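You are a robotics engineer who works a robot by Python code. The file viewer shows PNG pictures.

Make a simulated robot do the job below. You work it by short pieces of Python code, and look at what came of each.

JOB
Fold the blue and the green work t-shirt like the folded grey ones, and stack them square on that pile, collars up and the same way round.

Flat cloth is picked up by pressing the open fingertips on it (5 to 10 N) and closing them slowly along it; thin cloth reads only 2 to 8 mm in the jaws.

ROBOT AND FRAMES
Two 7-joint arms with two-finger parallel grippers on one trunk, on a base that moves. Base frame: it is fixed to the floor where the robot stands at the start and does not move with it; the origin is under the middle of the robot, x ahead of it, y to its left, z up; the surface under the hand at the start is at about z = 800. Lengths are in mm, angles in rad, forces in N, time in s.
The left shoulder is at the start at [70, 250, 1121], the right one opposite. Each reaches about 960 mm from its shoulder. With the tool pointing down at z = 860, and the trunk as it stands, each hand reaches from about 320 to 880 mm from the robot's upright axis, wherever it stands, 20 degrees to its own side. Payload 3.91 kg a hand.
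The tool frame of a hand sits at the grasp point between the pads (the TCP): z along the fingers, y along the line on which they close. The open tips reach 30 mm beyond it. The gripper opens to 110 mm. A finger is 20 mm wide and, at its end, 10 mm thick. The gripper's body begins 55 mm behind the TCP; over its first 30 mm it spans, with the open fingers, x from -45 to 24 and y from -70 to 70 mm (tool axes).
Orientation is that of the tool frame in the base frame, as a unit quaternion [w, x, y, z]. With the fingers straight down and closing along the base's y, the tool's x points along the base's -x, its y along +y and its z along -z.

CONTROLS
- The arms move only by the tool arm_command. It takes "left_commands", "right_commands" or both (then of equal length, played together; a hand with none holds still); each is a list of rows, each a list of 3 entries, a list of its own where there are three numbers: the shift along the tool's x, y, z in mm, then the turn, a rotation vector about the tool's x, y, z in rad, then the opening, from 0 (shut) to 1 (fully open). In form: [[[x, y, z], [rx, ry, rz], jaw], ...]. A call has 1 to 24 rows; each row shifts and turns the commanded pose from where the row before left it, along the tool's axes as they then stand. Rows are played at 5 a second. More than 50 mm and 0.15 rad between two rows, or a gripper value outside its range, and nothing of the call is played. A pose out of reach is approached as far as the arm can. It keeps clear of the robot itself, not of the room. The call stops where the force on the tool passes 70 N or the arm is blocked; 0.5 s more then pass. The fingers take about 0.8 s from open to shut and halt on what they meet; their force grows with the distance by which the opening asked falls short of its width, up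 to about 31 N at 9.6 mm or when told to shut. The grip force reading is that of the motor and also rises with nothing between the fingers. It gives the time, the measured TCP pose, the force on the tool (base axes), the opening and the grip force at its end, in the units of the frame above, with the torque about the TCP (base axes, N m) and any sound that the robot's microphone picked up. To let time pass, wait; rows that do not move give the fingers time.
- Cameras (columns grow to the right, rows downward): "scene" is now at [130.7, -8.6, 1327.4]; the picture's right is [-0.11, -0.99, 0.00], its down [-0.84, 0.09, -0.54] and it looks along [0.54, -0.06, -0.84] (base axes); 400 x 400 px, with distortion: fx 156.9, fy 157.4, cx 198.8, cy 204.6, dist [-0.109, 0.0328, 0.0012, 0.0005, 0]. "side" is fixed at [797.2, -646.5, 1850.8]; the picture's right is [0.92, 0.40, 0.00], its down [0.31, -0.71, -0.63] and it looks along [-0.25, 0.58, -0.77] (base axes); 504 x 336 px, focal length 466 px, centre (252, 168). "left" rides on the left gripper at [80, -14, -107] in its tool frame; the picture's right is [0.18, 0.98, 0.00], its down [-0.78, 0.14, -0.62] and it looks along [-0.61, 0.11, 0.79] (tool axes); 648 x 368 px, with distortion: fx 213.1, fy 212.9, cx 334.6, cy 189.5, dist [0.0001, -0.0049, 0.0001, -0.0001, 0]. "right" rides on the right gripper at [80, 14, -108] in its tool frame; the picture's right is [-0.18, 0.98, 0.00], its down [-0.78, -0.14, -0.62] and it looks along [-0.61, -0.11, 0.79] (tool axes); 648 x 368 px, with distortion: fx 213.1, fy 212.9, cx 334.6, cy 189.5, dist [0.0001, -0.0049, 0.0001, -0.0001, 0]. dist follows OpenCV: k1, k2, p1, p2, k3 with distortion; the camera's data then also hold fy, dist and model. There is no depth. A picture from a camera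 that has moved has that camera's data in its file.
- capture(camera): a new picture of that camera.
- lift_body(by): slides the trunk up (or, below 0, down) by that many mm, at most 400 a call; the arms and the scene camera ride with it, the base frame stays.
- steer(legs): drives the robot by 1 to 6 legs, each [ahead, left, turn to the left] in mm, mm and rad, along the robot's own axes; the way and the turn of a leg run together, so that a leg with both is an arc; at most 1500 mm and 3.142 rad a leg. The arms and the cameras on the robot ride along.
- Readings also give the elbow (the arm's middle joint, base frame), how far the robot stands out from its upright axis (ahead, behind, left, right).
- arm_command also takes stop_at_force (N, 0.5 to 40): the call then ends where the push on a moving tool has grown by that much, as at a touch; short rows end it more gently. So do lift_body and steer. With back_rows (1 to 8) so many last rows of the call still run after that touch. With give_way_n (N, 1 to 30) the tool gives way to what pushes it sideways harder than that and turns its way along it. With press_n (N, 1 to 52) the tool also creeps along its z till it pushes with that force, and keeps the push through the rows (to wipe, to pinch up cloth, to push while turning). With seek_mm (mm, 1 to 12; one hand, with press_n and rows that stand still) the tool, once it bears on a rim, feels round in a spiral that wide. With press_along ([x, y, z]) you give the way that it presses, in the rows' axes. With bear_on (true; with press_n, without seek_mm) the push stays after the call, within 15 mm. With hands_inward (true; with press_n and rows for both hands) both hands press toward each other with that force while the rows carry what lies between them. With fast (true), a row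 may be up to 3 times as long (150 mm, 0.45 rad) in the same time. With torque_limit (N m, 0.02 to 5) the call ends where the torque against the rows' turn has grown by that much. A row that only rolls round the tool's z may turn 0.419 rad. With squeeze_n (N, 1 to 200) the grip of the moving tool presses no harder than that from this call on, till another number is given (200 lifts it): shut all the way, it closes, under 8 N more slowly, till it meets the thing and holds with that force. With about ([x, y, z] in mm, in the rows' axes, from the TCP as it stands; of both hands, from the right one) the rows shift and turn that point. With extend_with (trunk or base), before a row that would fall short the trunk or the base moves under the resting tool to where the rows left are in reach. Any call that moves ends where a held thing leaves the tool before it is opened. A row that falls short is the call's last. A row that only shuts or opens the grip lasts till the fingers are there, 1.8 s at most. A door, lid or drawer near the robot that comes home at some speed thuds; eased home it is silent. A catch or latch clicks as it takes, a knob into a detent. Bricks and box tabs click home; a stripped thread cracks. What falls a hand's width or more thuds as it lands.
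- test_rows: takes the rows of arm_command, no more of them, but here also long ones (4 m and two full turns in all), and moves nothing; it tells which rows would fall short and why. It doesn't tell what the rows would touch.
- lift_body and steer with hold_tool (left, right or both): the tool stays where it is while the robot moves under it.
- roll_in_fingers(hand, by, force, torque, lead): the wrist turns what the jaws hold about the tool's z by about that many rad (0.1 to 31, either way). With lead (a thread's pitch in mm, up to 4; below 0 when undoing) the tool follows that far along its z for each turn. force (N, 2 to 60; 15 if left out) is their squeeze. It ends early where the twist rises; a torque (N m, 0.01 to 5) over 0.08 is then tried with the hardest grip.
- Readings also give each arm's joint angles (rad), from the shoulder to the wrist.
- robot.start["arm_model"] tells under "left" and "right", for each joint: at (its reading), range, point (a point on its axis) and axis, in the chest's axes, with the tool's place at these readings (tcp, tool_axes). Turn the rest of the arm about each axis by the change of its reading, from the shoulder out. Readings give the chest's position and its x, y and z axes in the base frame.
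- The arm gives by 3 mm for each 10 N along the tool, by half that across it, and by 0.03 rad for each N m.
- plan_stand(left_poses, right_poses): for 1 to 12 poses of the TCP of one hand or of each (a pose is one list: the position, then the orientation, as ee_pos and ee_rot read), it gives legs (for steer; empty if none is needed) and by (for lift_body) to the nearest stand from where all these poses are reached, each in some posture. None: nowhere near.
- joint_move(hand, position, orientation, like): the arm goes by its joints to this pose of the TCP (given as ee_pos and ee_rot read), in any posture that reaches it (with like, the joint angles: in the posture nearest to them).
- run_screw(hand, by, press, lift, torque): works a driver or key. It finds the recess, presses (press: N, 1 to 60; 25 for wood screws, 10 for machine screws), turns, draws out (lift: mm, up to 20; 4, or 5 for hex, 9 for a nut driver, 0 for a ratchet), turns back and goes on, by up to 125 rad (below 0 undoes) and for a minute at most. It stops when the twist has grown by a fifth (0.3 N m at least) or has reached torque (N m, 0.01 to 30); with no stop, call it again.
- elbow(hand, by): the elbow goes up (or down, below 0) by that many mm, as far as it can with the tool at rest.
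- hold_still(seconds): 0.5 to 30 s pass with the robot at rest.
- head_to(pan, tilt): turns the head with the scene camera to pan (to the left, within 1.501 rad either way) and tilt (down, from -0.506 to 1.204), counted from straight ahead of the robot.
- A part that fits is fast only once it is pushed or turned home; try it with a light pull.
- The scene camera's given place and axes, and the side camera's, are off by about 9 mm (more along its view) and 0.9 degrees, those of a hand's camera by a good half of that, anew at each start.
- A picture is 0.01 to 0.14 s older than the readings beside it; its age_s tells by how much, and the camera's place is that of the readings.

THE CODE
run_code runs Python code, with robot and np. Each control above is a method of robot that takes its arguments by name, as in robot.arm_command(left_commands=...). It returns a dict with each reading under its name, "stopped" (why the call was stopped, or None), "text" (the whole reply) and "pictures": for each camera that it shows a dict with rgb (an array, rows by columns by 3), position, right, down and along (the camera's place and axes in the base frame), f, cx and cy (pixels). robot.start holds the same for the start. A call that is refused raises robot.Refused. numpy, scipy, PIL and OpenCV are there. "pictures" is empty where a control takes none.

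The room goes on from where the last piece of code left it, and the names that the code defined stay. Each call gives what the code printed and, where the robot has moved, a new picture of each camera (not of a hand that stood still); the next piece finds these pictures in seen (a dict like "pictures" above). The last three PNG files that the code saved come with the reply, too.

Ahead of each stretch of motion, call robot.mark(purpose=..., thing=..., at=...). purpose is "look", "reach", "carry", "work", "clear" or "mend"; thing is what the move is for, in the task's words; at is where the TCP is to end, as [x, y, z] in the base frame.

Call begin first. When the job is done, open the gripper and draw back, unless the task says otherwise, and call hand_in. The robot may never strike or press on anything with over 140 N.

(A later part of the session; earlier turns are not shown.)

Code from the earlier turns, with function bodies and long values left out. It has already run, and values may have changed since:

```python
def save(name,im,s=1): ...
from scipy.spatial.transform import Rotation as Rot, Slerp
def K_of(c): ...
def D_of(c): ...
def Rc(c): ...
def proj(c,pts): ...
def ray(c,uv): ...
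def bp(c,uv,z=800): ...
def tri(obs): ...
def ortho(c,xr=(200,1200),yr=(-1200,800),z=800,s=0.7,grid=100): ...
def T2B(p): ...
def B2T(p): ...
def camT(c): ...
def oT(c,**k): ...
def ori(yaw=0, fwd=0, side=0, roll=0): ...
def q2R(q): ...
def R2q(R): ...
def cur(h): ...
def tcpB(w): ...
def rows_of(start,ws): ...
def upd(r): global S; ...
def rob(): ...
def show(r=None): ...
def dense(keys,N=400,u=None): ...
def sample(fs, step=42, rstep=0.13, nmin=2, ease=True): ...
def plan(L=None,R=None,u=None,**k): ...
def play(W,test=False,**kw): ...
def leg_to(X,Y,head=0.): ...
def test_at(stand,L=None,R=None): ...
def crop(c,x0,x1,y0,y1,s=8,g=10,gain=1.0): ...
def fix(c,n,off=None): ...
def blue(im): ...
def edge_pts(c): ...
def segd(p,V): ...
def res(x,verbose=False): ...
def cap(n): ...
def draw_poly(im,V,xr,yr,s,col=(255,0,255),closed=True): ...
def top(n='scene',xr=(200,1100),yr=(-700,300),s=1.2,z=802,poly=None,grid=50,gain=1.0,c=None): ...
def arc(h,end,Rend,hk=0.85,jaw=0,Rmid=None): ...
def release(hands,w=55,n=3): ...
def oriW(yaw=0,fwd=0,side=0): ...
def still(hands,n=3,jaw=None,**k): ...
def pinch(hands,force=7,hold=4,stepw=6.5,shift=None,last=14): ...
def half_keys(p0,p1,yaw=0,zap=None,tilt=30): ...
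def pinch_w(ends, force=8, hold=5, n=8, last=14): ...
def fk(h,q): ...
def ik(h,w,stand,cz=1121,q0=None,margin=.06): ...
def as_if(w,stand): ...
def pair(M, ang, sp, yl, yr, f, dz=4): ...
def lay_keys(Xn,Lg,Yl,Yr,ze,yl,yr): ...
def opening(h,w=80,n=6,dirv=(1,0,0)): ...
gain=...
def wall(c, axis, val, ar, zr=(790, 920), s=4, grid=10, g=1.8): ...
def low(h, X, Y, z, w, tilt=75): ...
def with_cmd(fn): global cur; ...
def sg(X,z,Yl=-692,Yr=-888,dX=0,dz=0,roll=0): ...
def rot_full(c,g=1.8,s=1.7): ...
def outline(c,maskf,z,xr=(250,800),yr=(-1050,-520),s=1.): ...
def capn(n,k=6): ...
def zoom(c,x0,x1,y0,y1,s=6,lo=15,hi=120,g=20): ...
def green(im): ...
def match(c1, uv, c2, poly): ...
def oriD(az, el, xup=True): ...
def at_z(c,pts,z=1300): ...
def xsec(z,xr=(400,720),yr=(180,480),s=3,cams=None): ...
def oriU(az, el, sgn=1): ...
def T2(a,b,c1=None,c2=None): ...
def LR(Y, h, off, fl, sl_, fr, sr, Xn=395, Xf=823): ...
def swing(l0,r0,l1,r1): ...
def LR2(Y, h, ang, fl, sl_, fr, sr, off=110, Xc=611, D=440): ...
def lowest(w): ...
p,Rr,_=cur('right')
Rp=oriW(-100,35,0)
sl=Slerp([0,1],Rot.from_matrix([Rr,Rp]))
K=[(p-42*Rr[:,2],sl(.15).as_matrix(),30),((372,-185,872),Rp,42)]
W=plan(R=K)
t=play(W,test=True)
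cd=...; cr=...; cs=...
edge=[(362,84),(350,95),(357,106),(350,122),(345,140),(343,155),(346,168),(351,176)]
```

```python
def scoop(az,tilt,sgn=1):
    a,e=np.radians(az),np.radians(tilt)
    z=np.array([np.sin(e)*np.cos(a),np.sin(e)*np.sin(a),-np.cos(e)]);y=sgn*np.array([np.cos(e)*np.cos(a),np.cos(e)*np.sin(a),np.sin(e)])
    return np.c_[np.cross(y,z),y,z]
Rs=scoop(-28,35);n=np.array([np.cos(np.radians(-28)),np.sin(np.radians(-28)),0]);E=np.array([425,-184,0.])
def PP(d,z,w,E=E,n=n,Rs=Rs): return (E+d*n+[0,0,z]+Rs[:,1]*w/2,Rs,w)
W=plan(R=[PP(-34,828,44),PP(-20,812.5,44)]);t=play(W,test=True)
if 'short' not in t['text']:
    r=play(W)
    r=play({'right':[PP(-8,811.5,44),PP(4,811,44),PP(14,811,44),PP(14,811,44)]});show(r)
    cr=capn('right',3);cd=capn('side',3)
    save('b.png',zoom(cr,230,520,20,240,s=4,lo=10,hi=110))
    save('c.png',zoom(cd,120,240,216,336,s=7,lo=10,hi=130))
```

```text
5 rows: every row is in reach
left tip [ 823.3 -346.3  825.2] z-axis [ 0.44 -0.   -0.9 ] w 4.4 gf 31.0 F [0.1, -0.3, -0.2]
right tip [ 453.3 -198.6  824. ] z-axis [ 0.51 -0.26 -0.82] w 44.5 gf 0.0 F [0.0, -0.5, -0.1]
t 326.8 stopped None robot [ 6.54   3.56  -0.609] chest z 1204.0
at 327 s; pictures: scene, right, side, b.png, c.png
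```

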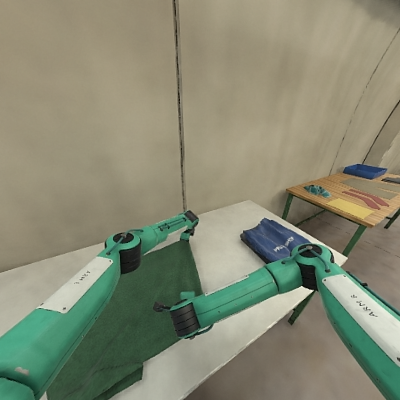

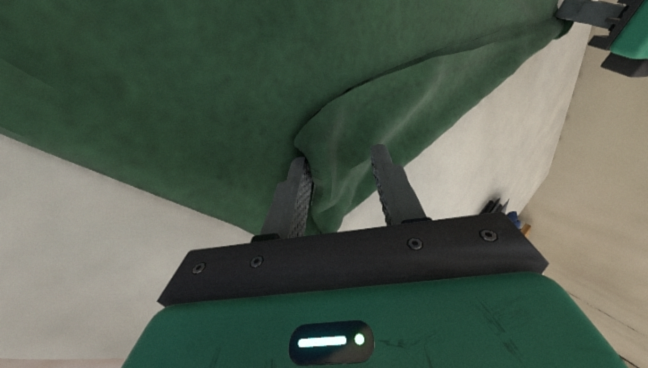

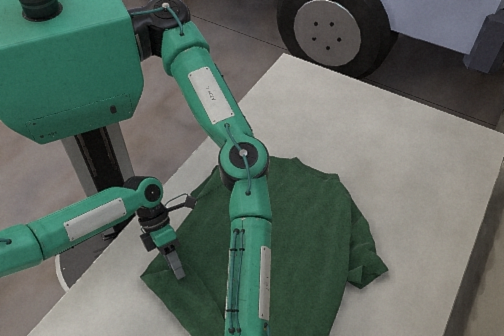

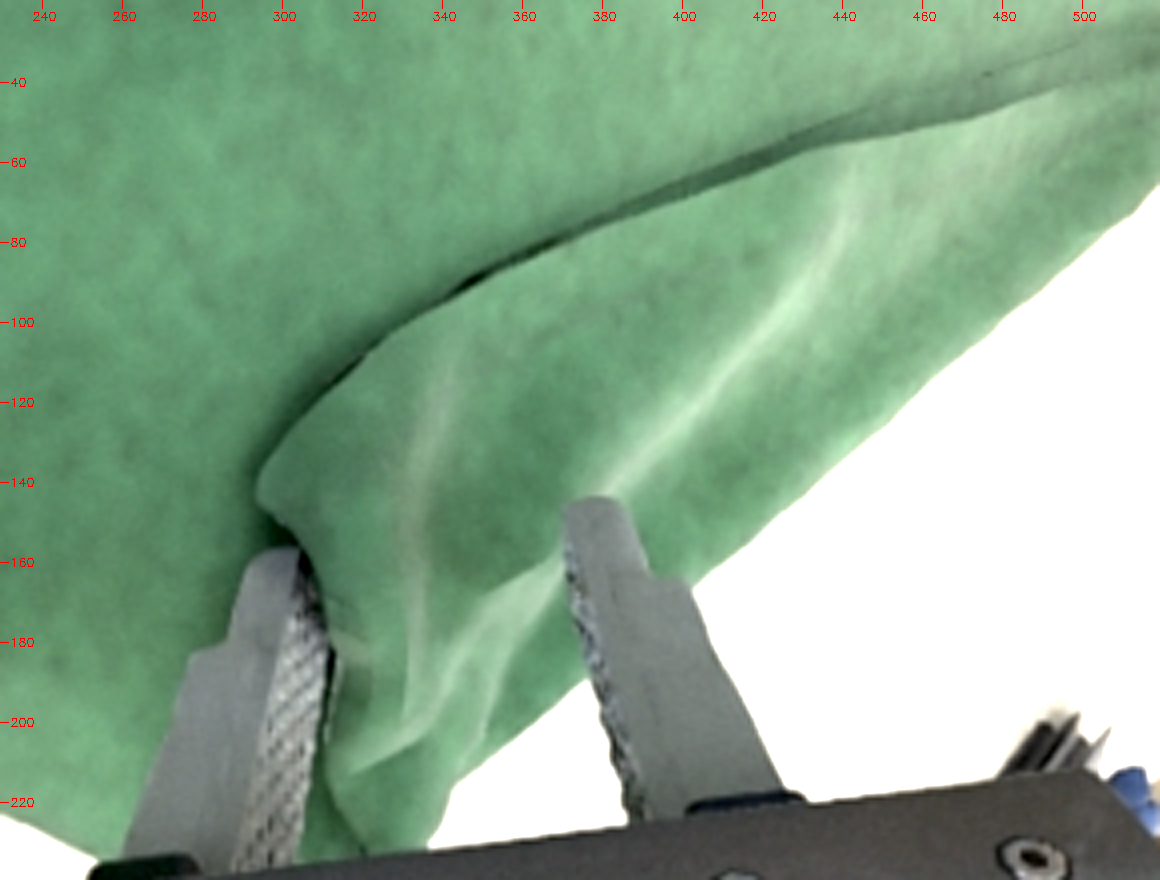

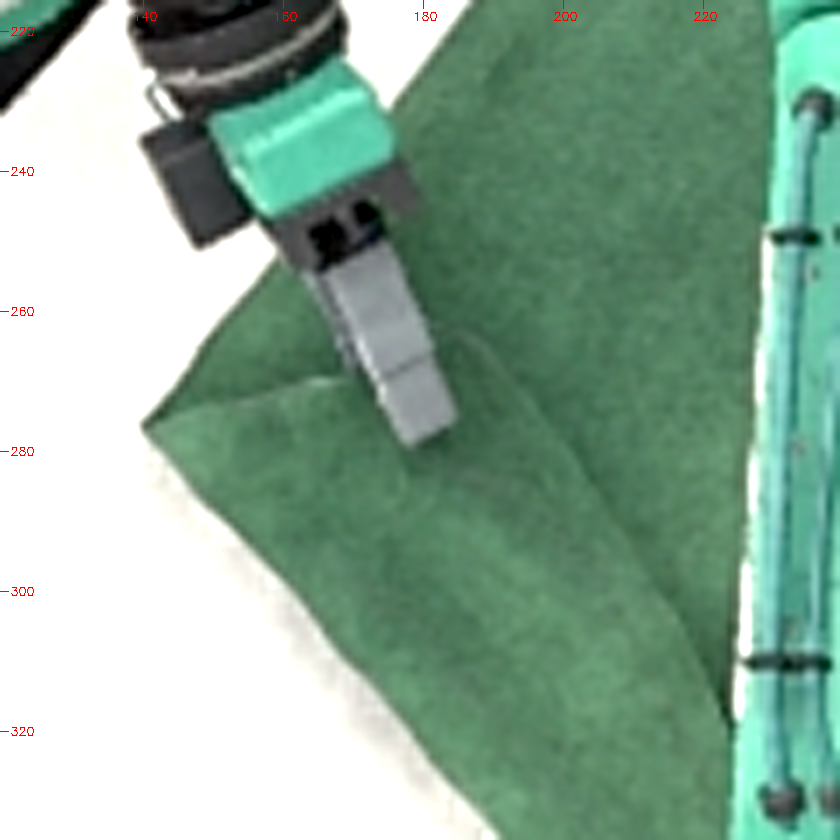

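```python
ws=[PP(14,z,w,Rs=scoop(-28,tl_)) for z,w,tl_ in((810.3,42,30),(809.5,35,25),(809,27,22),(809,19,21),(809,11,20),(809,3,20))]
ws+=[(ws[-1][0],ws[-1][1],0)]*3
r=play({'right':ws});show(r)
cr=capn('right',2);save('b.png',zoom(cr,230,520,20,240,s=4,lo=10,hi=110))
```

```text
left tip [ 823.2 -346.3  825.3] z-axis [ 0.44 -0.   -0.9 ] w 4.4 gf 31.0 F [-0.6, 0.4, -0.2]
right tip [ 438.3 -190.3  810.1] z-axis [ 0.3  -0.16 -0.94] w 2.9 gf 30.7 F [1.0, -1.2, 2.1]
t 329.2 stopped None robot [ 6.54   3.56  -0.609] chest z 1205.8
at 329 s; pictures: scene, right, side, b.png
```

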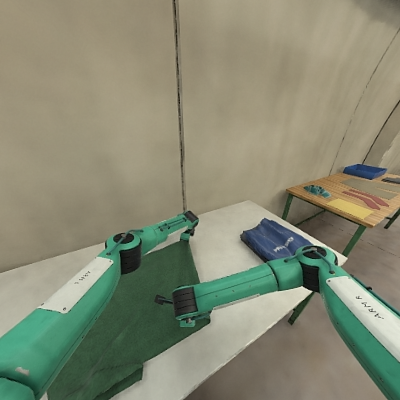

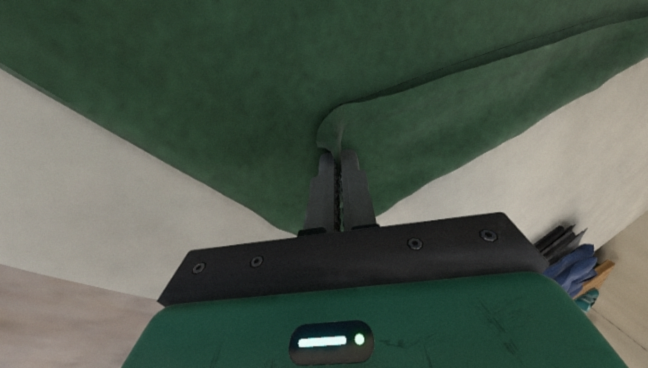

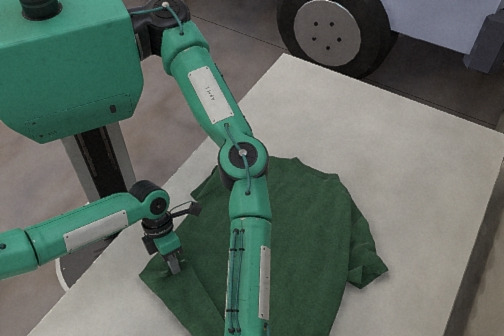

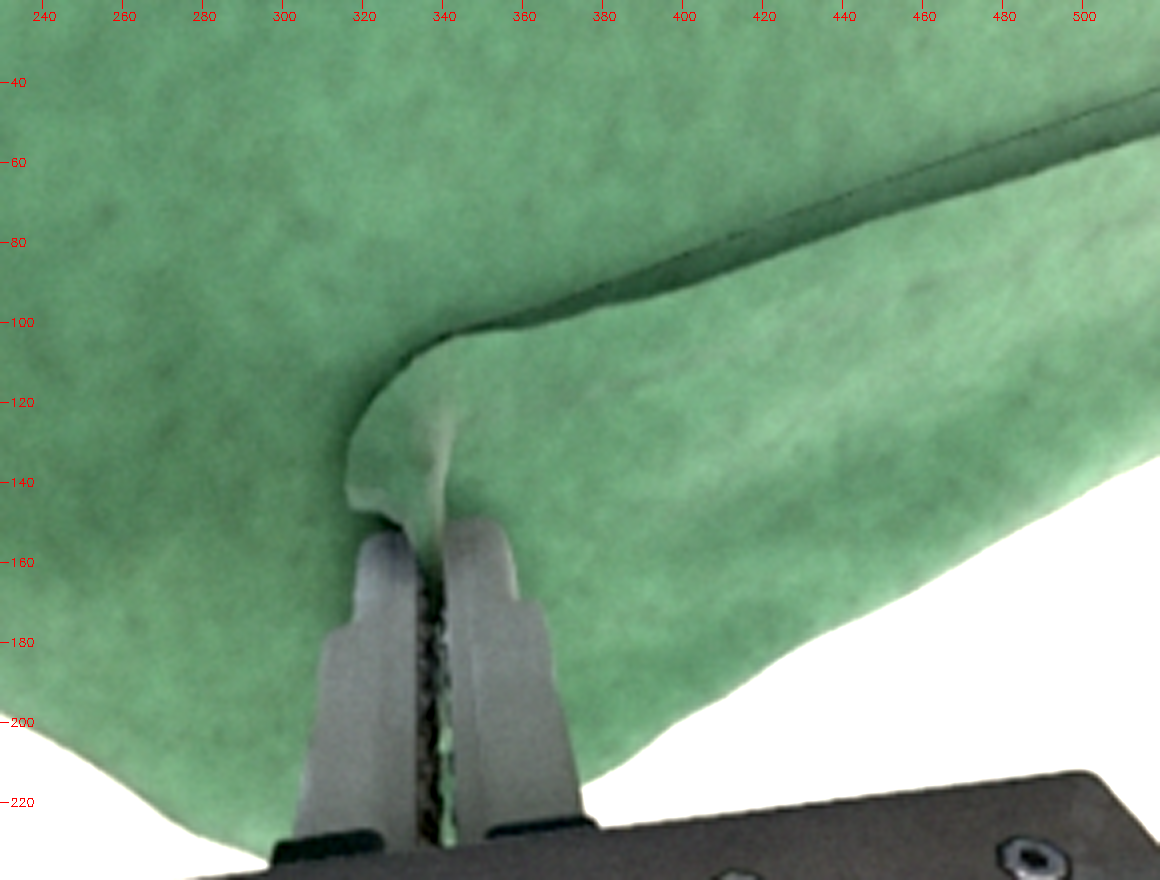

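```python
KR=[((428,-205,845),oriW(-140,17,-8),0),((412,-250,872),oriW(-170,16,-3),0),((400,-300,852),oriW(-200,15,6),0),((396,-334,816),oriW(-222,15,14),0)]
pl,Rl,_=cur('left')
KL=[(pl+(np.array([822,-346,819])-pl)*s,Rl,0) for s in(.25,.5,.75,1)]
W=plan(L=KL,R=KR);t=play(W,test=True)
print([round(float(np.linalg.norm(a[0]-b[0]))) for a,b in zip(W['left'],W['right'])])
robot.mark(purpose='work',thing='green t-shirt, folded hem corner',at=tcpB(KR[-1]))
if 'short' not in t['text']:
    r=play(W);show(r)
    cs=capn('scene',4);cr=capn('right',3);cl=capn('left',3)
    save('a.png',top(c=cs,xr=(280,950),yr=(-450,150),s=1.5,z=806,gain=1.9))
    save('b.png',gain(cr['rgb'],1.8),2);save('c.png',gain(cl['rgb'],2),2)
```

```text
16 rows: every row is in reach
[416, 418, 419, 420, 422, 423, 424, 425, 425, 426, 426, 426, 426, 426, 426, 426]
left tip [ 821.8 -346.1  819.9] z-axis [ 0.44 -0.   -0.9 ] w 4.4 gf 30.8 F [-1.7, -0.2, 0.3]
right tip [ 395.7 -335.5  815.8] z-axis [ 0.26  0.24 -0.94] w 2.7 gf 30.9 F [1.9, -0.3, 0.3]
t 332.9 stopped None robot [ 6.54   3.56  -0.609] chest z 1203.9
at 333 s; pictures: scene, right, left, side, a.png, b.png, c.png
```

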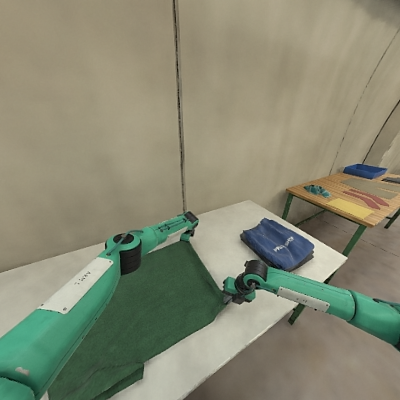

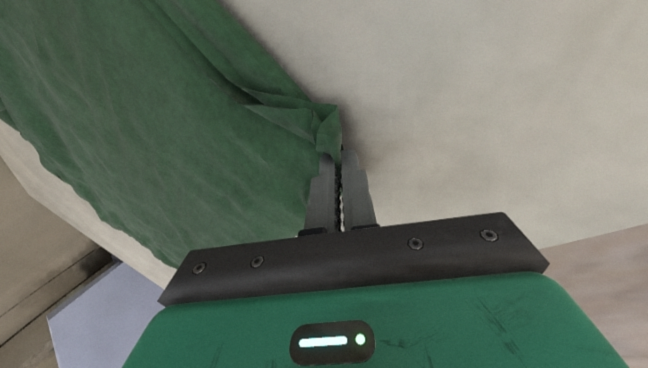

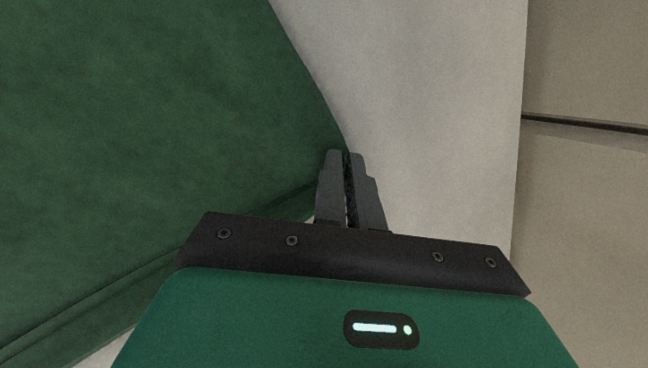

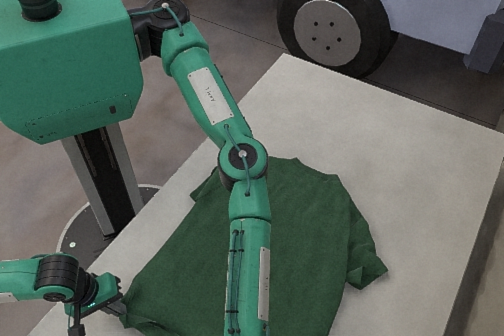

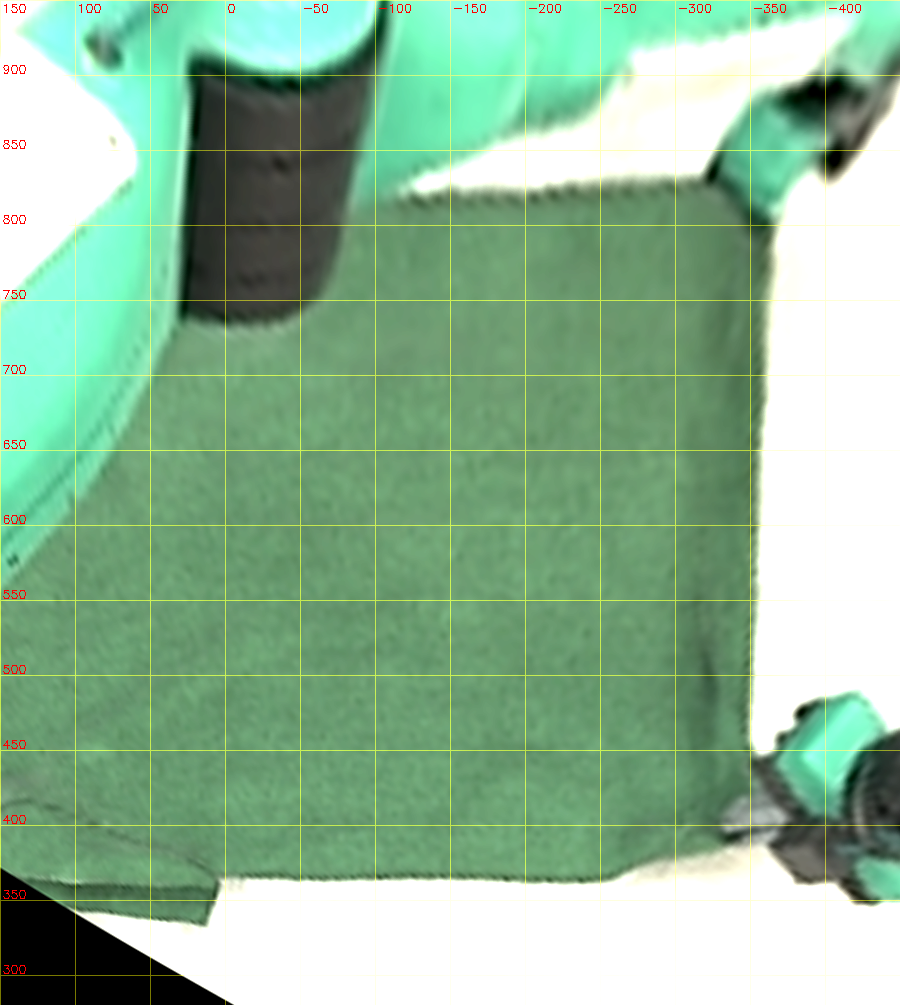

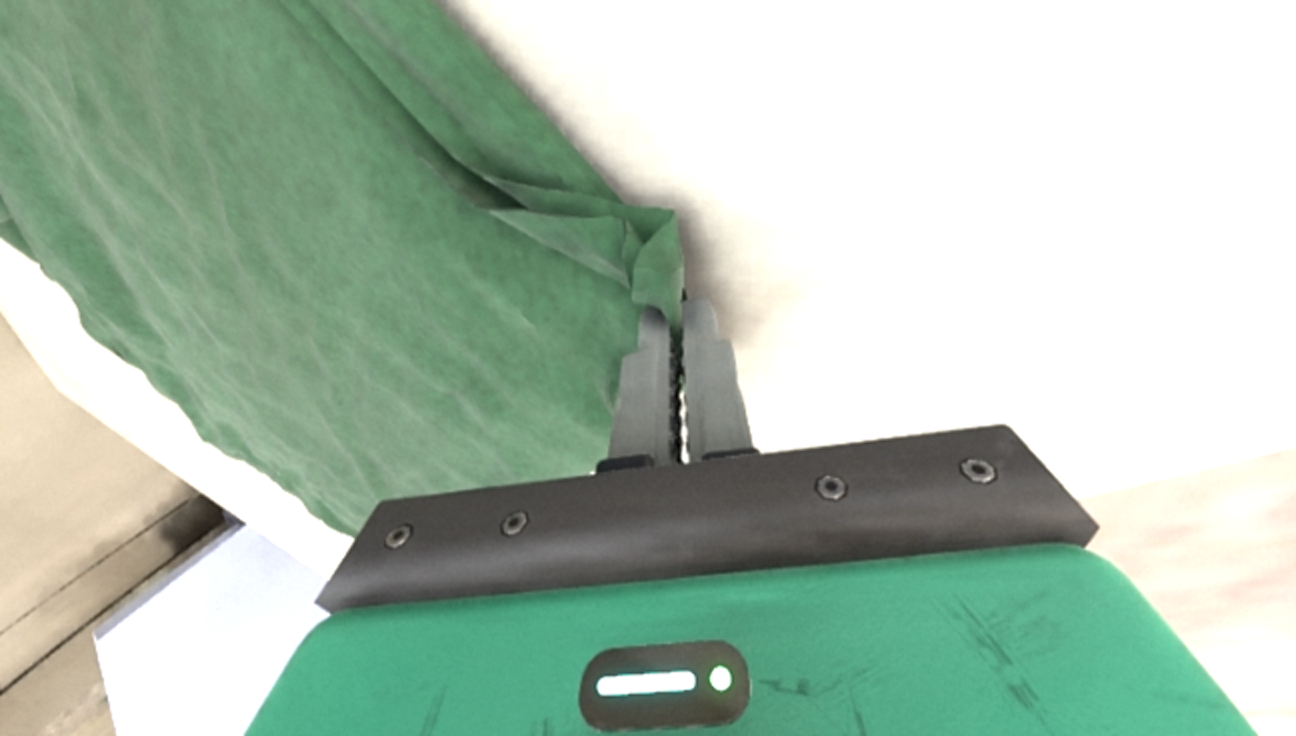

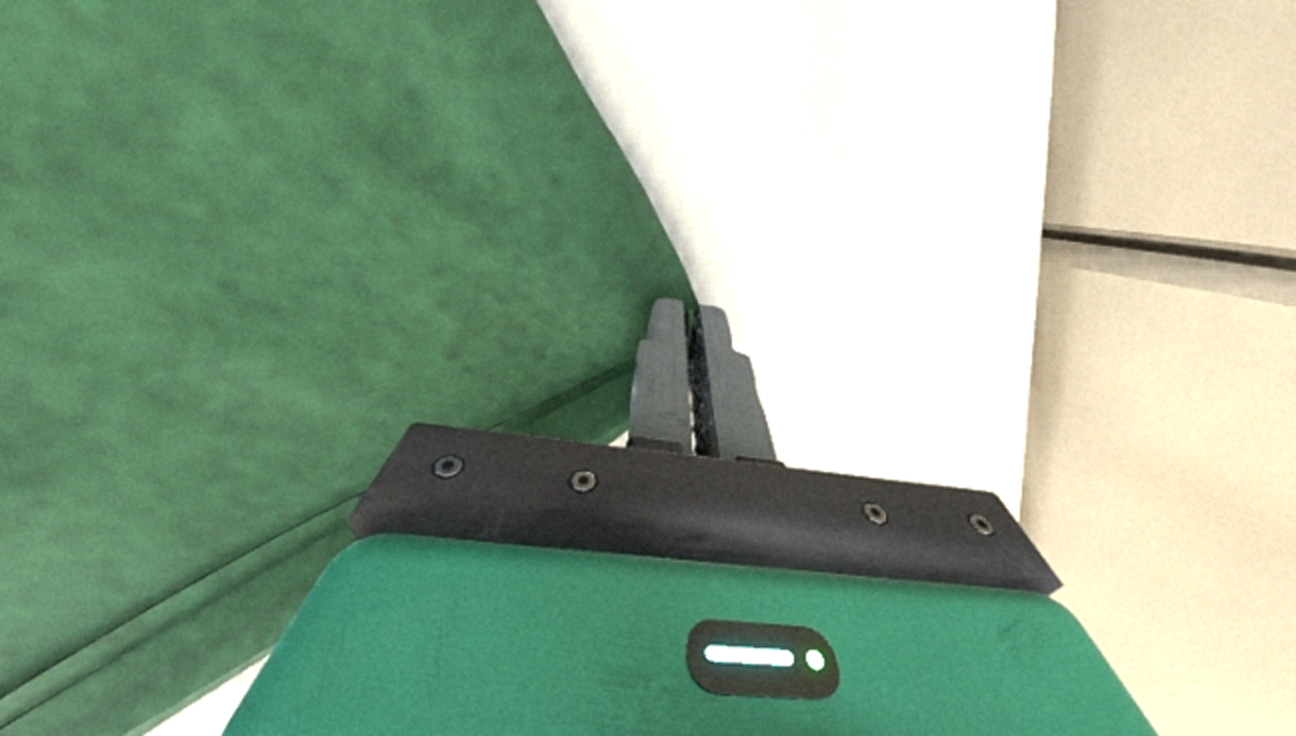

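```python
pl,Rl,_=cur('left');pr,Rr,_=cur('right')
wl=[((820,-346,817),oriW(-125,26,0),10),((818,-347,816),oriW(-122,26,-2),22),((818,-356,815),oriW(-118,27,-4),26),((820,-372,815),oriW(-114,28,-8),26),((823,-390,815),oriW(-110,29,-12),26),((826,-408,818),oriW(-106,30,-16),26),((826,-420,832),oriW(-104,31,-19),28),((820,-422,856),oriW(-102,31,-20),30)]
wr=[((398,-335,812),oriW(-222,10,9),10),((401,-335,809.5),oriW(-220,5,5),22),((403,-342,808),oriW(-217,2,2),26),((398,-358,808),oriW(-213,0,0),26),((391,-376,808),oriW(-208,0,0),26),((384,-395,809),oriW(-203,0,0),26),((378,-410,820),oriW(-197,0,0),28),((374,-416,846),oriW(-190,0,0),30)]
W={'left':[(np.array(a,float),b,c) for a,b,c in wl],'right':[(np.array(a,float),b,c) for a,b,c in wr]}
t=play(W,test=True)
robot.mark(purpose='work',thing='green t-shirt, hem',at=tcpB(wr[-1]))
if 'short' not in t['text']:
    r=play(W);show(r)
    cs=capn('scene',4);cr=capn('right',3);cl=capn('left',3)
    save('a.png',top(c=cs,xr=(280,950),yr=(-480,120),s=1.5,z=806,gain=1.9))
    save('b.png',gain(cr['rgb'],1.8),2);save('c.png',gain(cl['rgb'],2),2)
```

```text
8 rows: every row is in reach
left tip [ 819.8 -422.   855.7] z-axis [ 0.49 -0.34 -0.81] w 29.8 gf 0.0 F [0.5, -0.6, 0.4]
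right tip [ 374.6 -415.7  845.8] z-axis [-0.01 -0.   -1.  ] w 28.7 gf 0.1 F [0.2, -0.1, 0.1]
t 335.6 stopped None robot [ 6.54   3.56  -0.609] chest z 1203.9
at 336 s; pictures: scene, right, left, side, a.png, b.png, c.png
```

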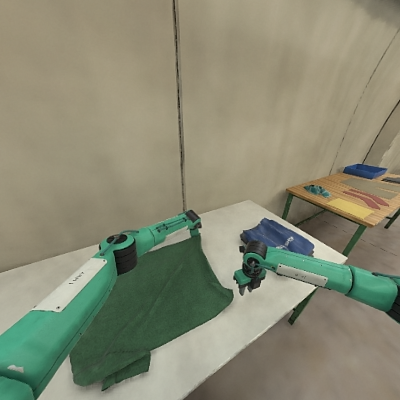

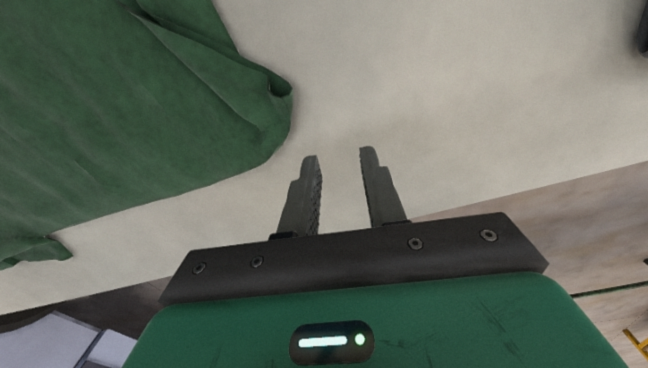

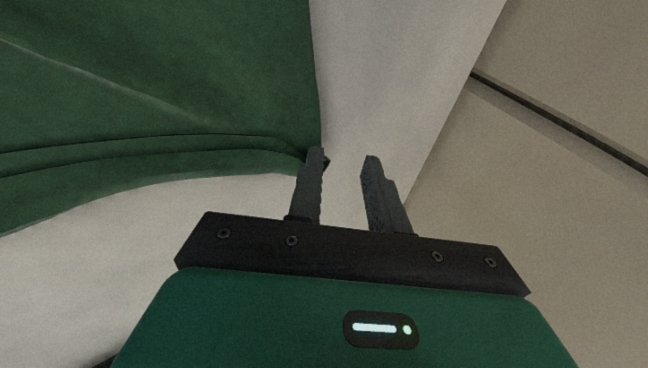

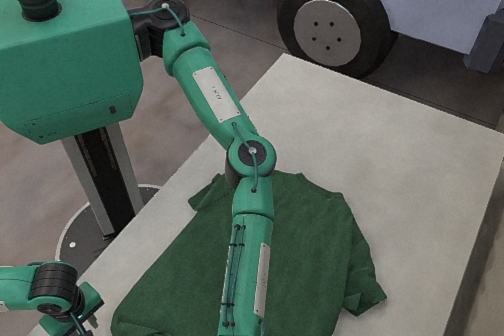

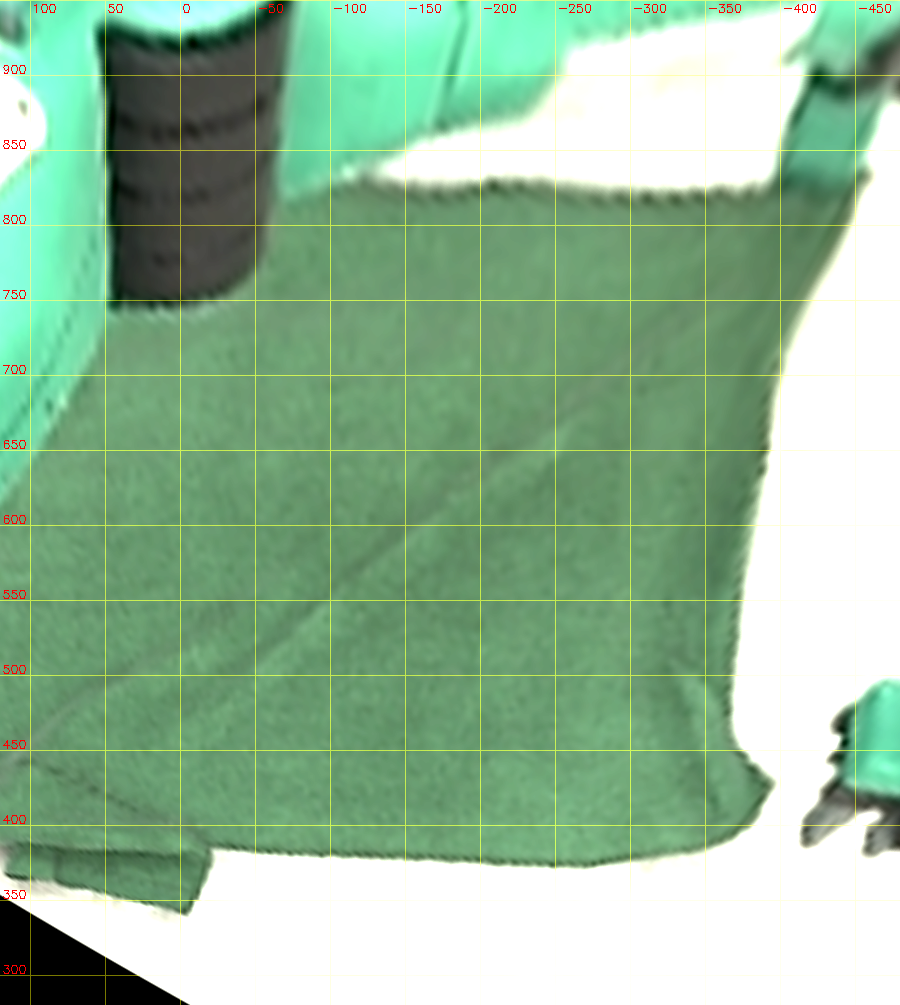

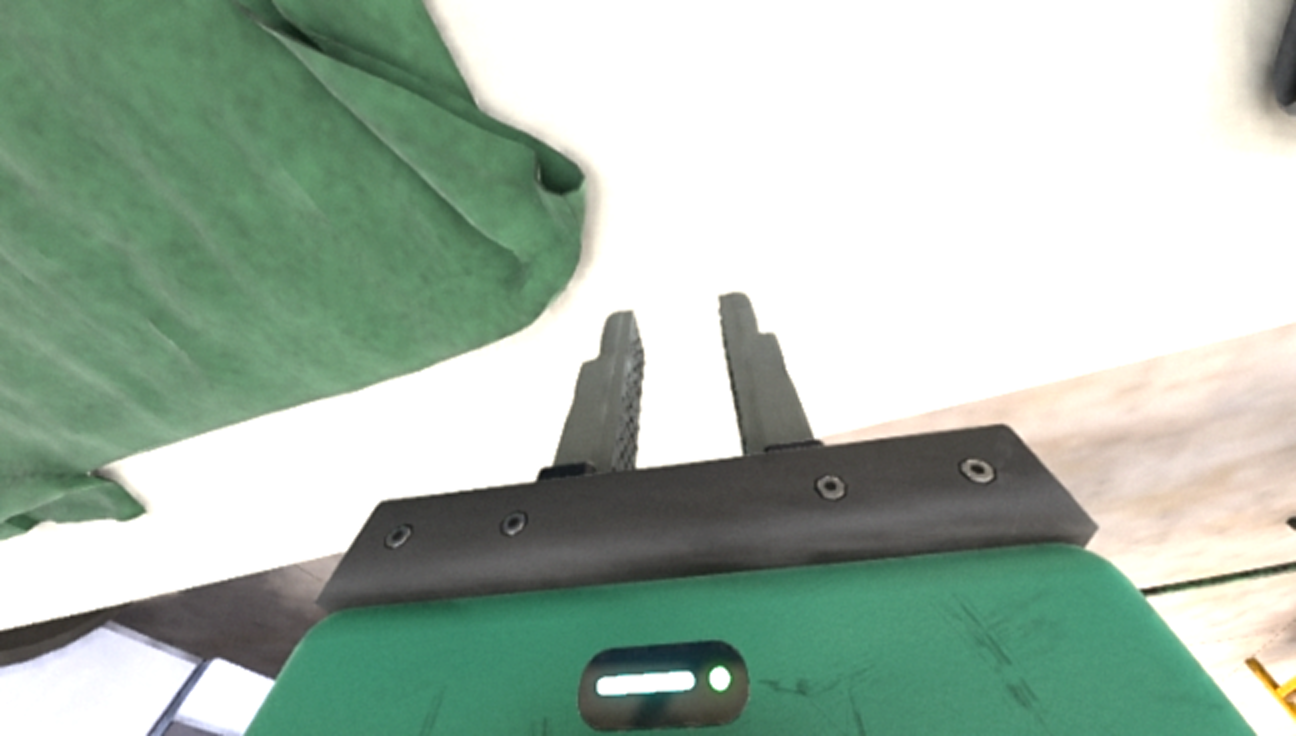

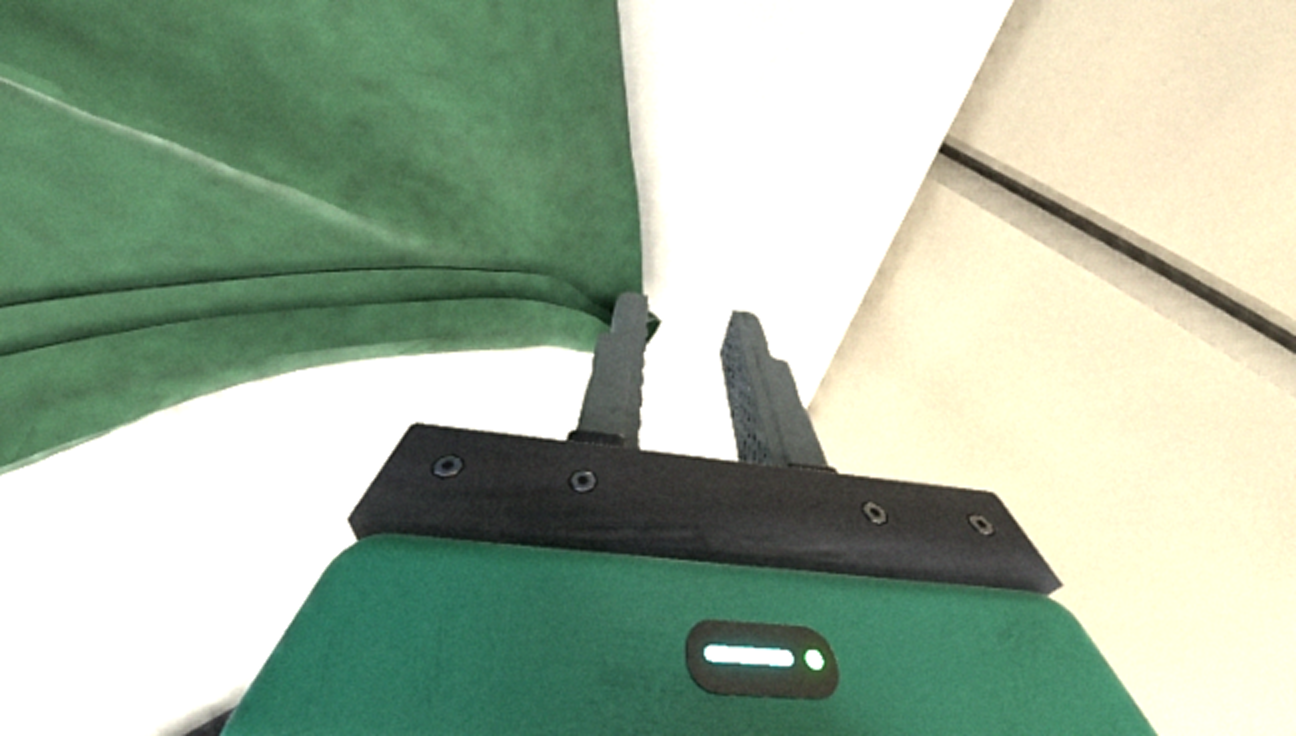

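```python
save('a.png',zoom(cl,220,400,100,220,s=8,lo=5,hi=90,g=10))
save('b.png',zoom(cs,170,250,205,320,s=9,lo=10,hi=110,g=10))
save('c.png',np.hstack([top(c=c,xr=(330,900),yr=(-480,-280),s=2,z=806,grid=20,gain=2) for c in (cs,cl,cr)]))
p,R_,w=cur('left');print(p-15*R_[:,1],p+15*R_[:,1],proj(camT(cs),np.array([p-15*R_[:,1],p+15*R_[:,1]])))
```

```text
[ 807.80055167 -419.03205503  847.2229827 ] [ 831.81693772 -424.94518886  864.2008521 ] [[195.85716292 232.13344597]
 [194.83679187 227.44808448]]
at 336 s; pictures: a.png, b.png, c.png
```

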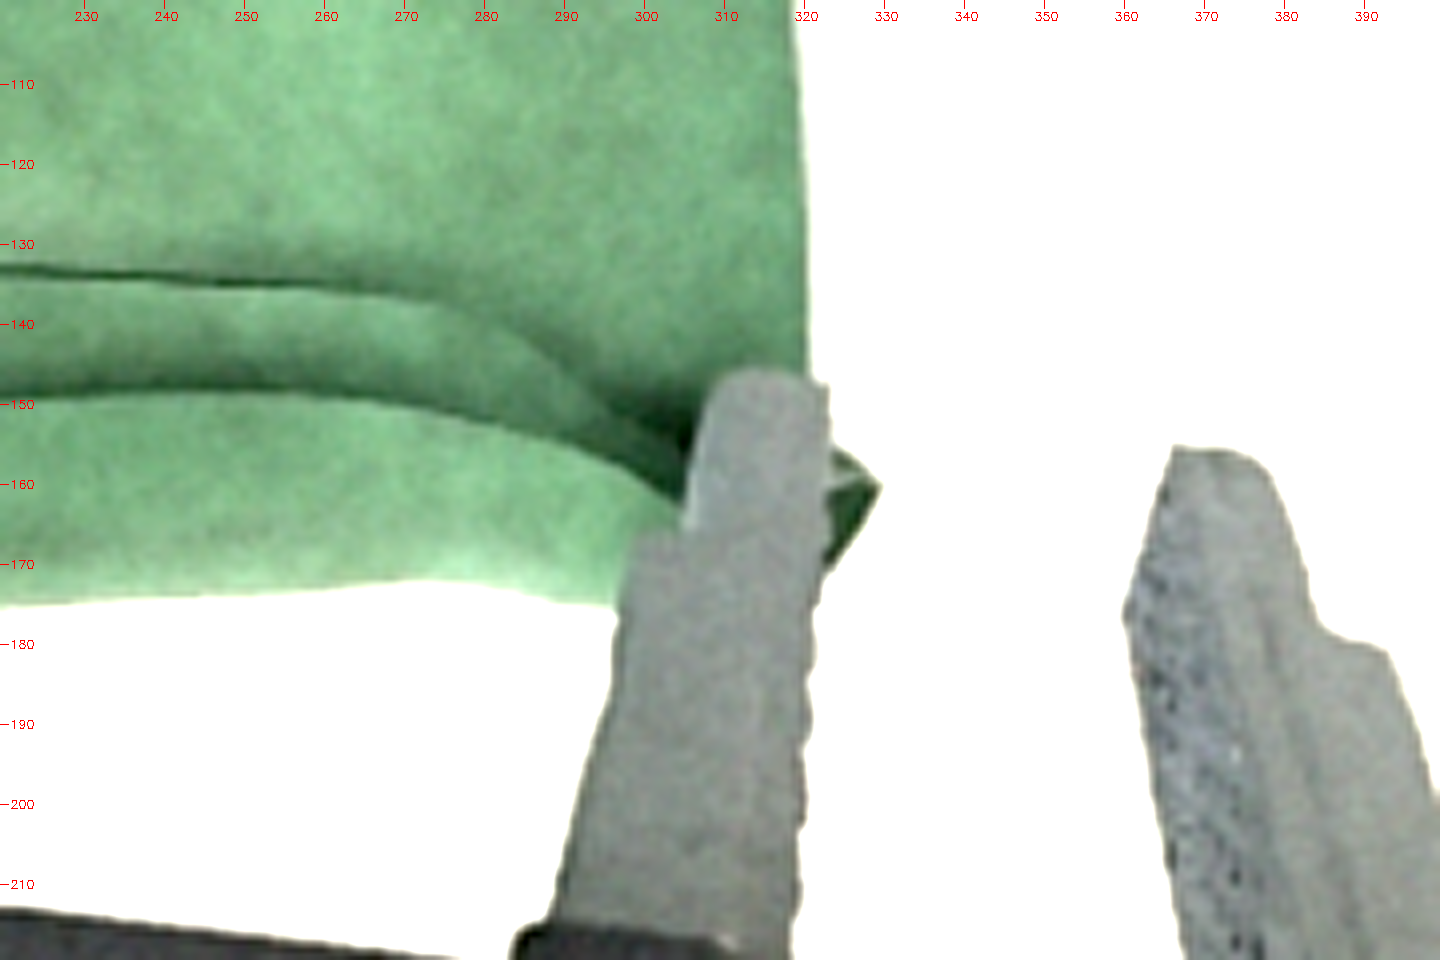

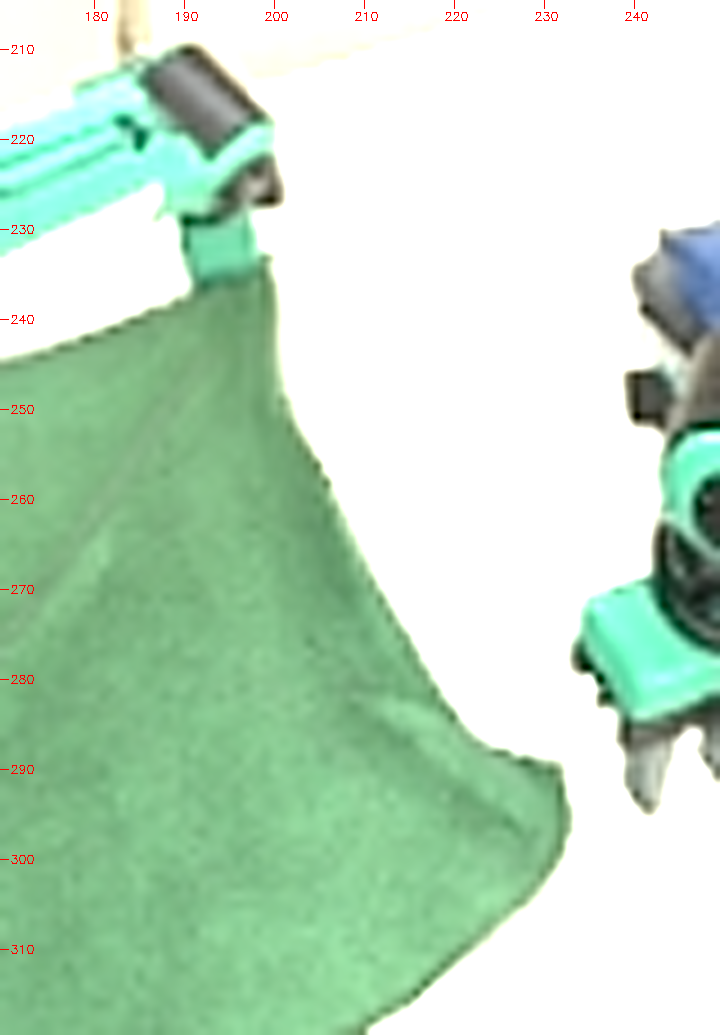

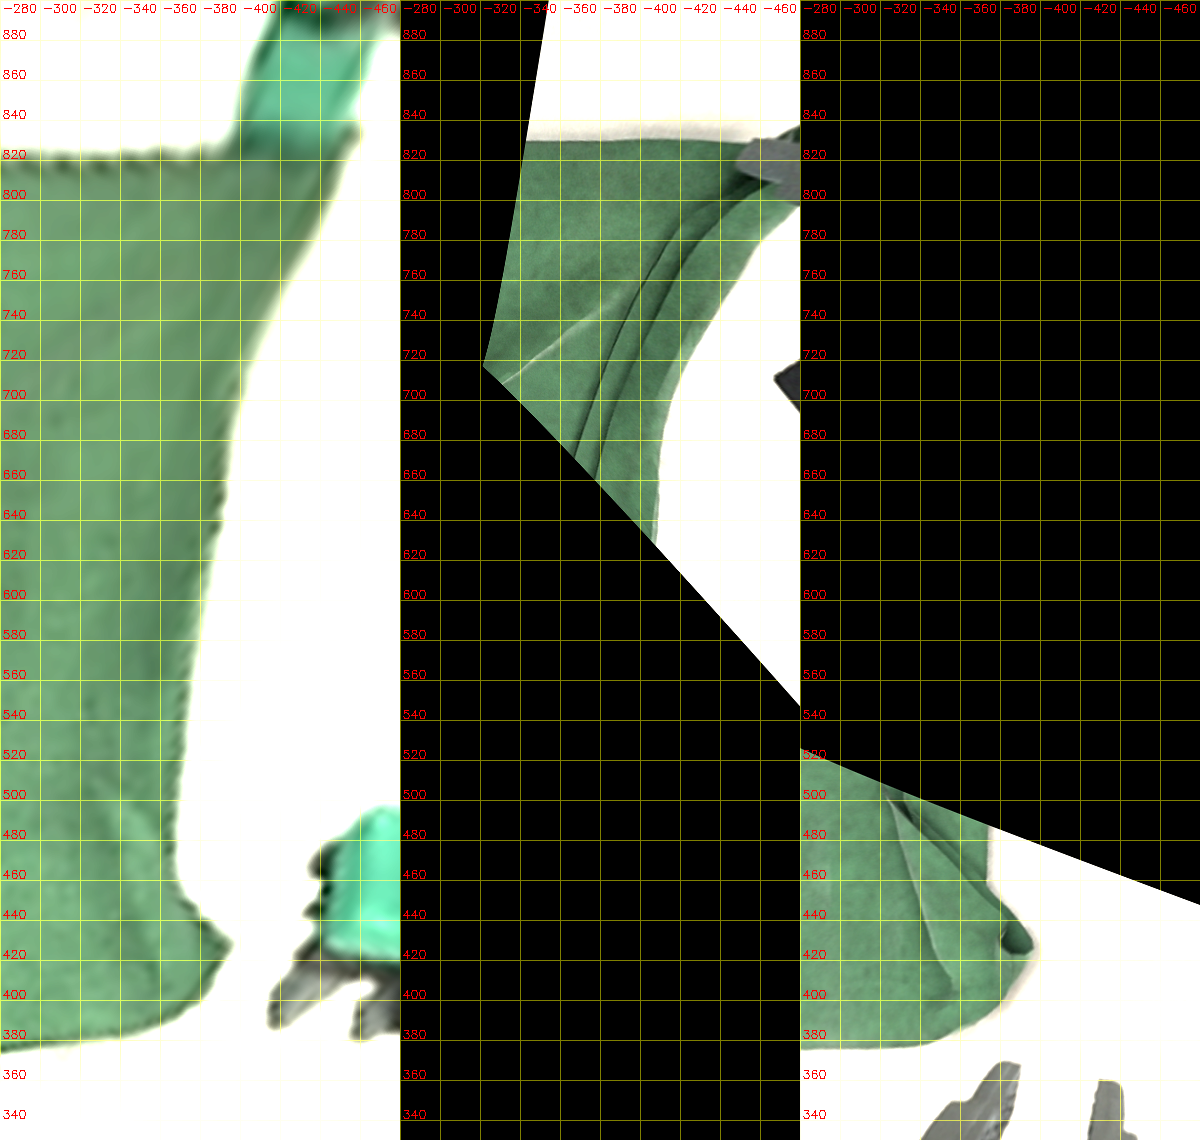

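```python
KL=[((824,-412,826),oriW(-102,29,-10),30),((822,-398,819),oriW(-100,27,-2),30),((818,-374,823),oriW(-98,26,2),30),((805,-372,875),oriW(-92,26,0),34)]
W=plan(L=KL);t=play(W,test=True)
robot.mark(purpose='mend',thing='green t-shirt, rolled hem',at=tcpB(KL[-1]))
if 'short' not in t['text']:
    r=play(W);show(r)
    cs=capn('scene',4);cr=capn('right',3);cl=capn('left',4)
    save('a.png',np.hstack([top(c=c,xr=(330,900),yr=(-480,-280),s=2,z=806,grid=20,gain=2) for c in (cs,cl,cr)]))
    save('b.png',zoom(cl,180,420,60,240,s=6,lo=5,hi=90,g=10))
```

```text
6 rows: left hand would fall short: row 3 (row 3: joint 4 at its end (1 is at the shoulder); short by 7.0 mm and 0.087 rad; another posture of the arm reaches the last pose; with extend_with the robot looks for a place from which the rows are in reach)
at 336 s; pictures: scene, side
```

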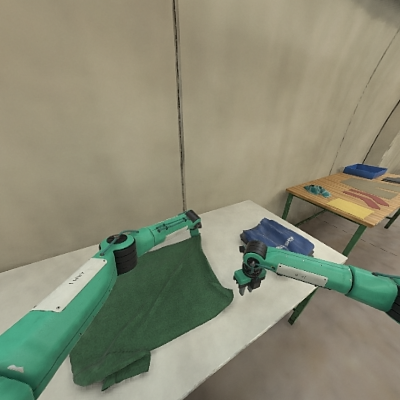

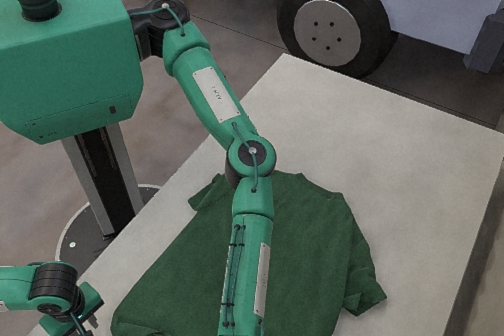

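```python
KL=[((820,-412,828),oriW(-102,31,-16),30),((818,-398,820),oriW(-100,30,-11),30),((814,-372,825),oriW(-98,29,-6),30),((800,-372,878),oriW(-92,28,-4),34)]
W=plan(L=KL);t=play(W,test=True)
if 'short' not in t['text']:
    r=play(W);show(r)
    cs=capn('scene',4);cr=capn('right',3);cl=capn('left',4)
    save('a.png',np.hstack([top(c=c,xr=(330,900),yr=(-480,-280),s=2,z=806,grid=20,gain=2) for c in (cs,cl,cr)]))
    save('b.png',zoom(cl,180,420,60,240,s=6,lo=5,hi=90,g=10))
```

```text
5 rows: every row is in reach
left tip [ 800.8 -372.1  877. ] z-axis [ 0.46 -0.08 -0.88] w 32.6 gf 0.0 F [0.4, -0.5, 0.1]
right tip [ 374.9 -415.1  845.9] z-axis [-0.01 -0.   -1.  ] w 28.7 gf 0.1 F [0.2, -0.2, 0.1]
t 337.9 stopped None robot [ 6.54   3.56  -0.609] chest z 1205.2
at 338 s; pictures: scene, left, side, a.png, b.png
```

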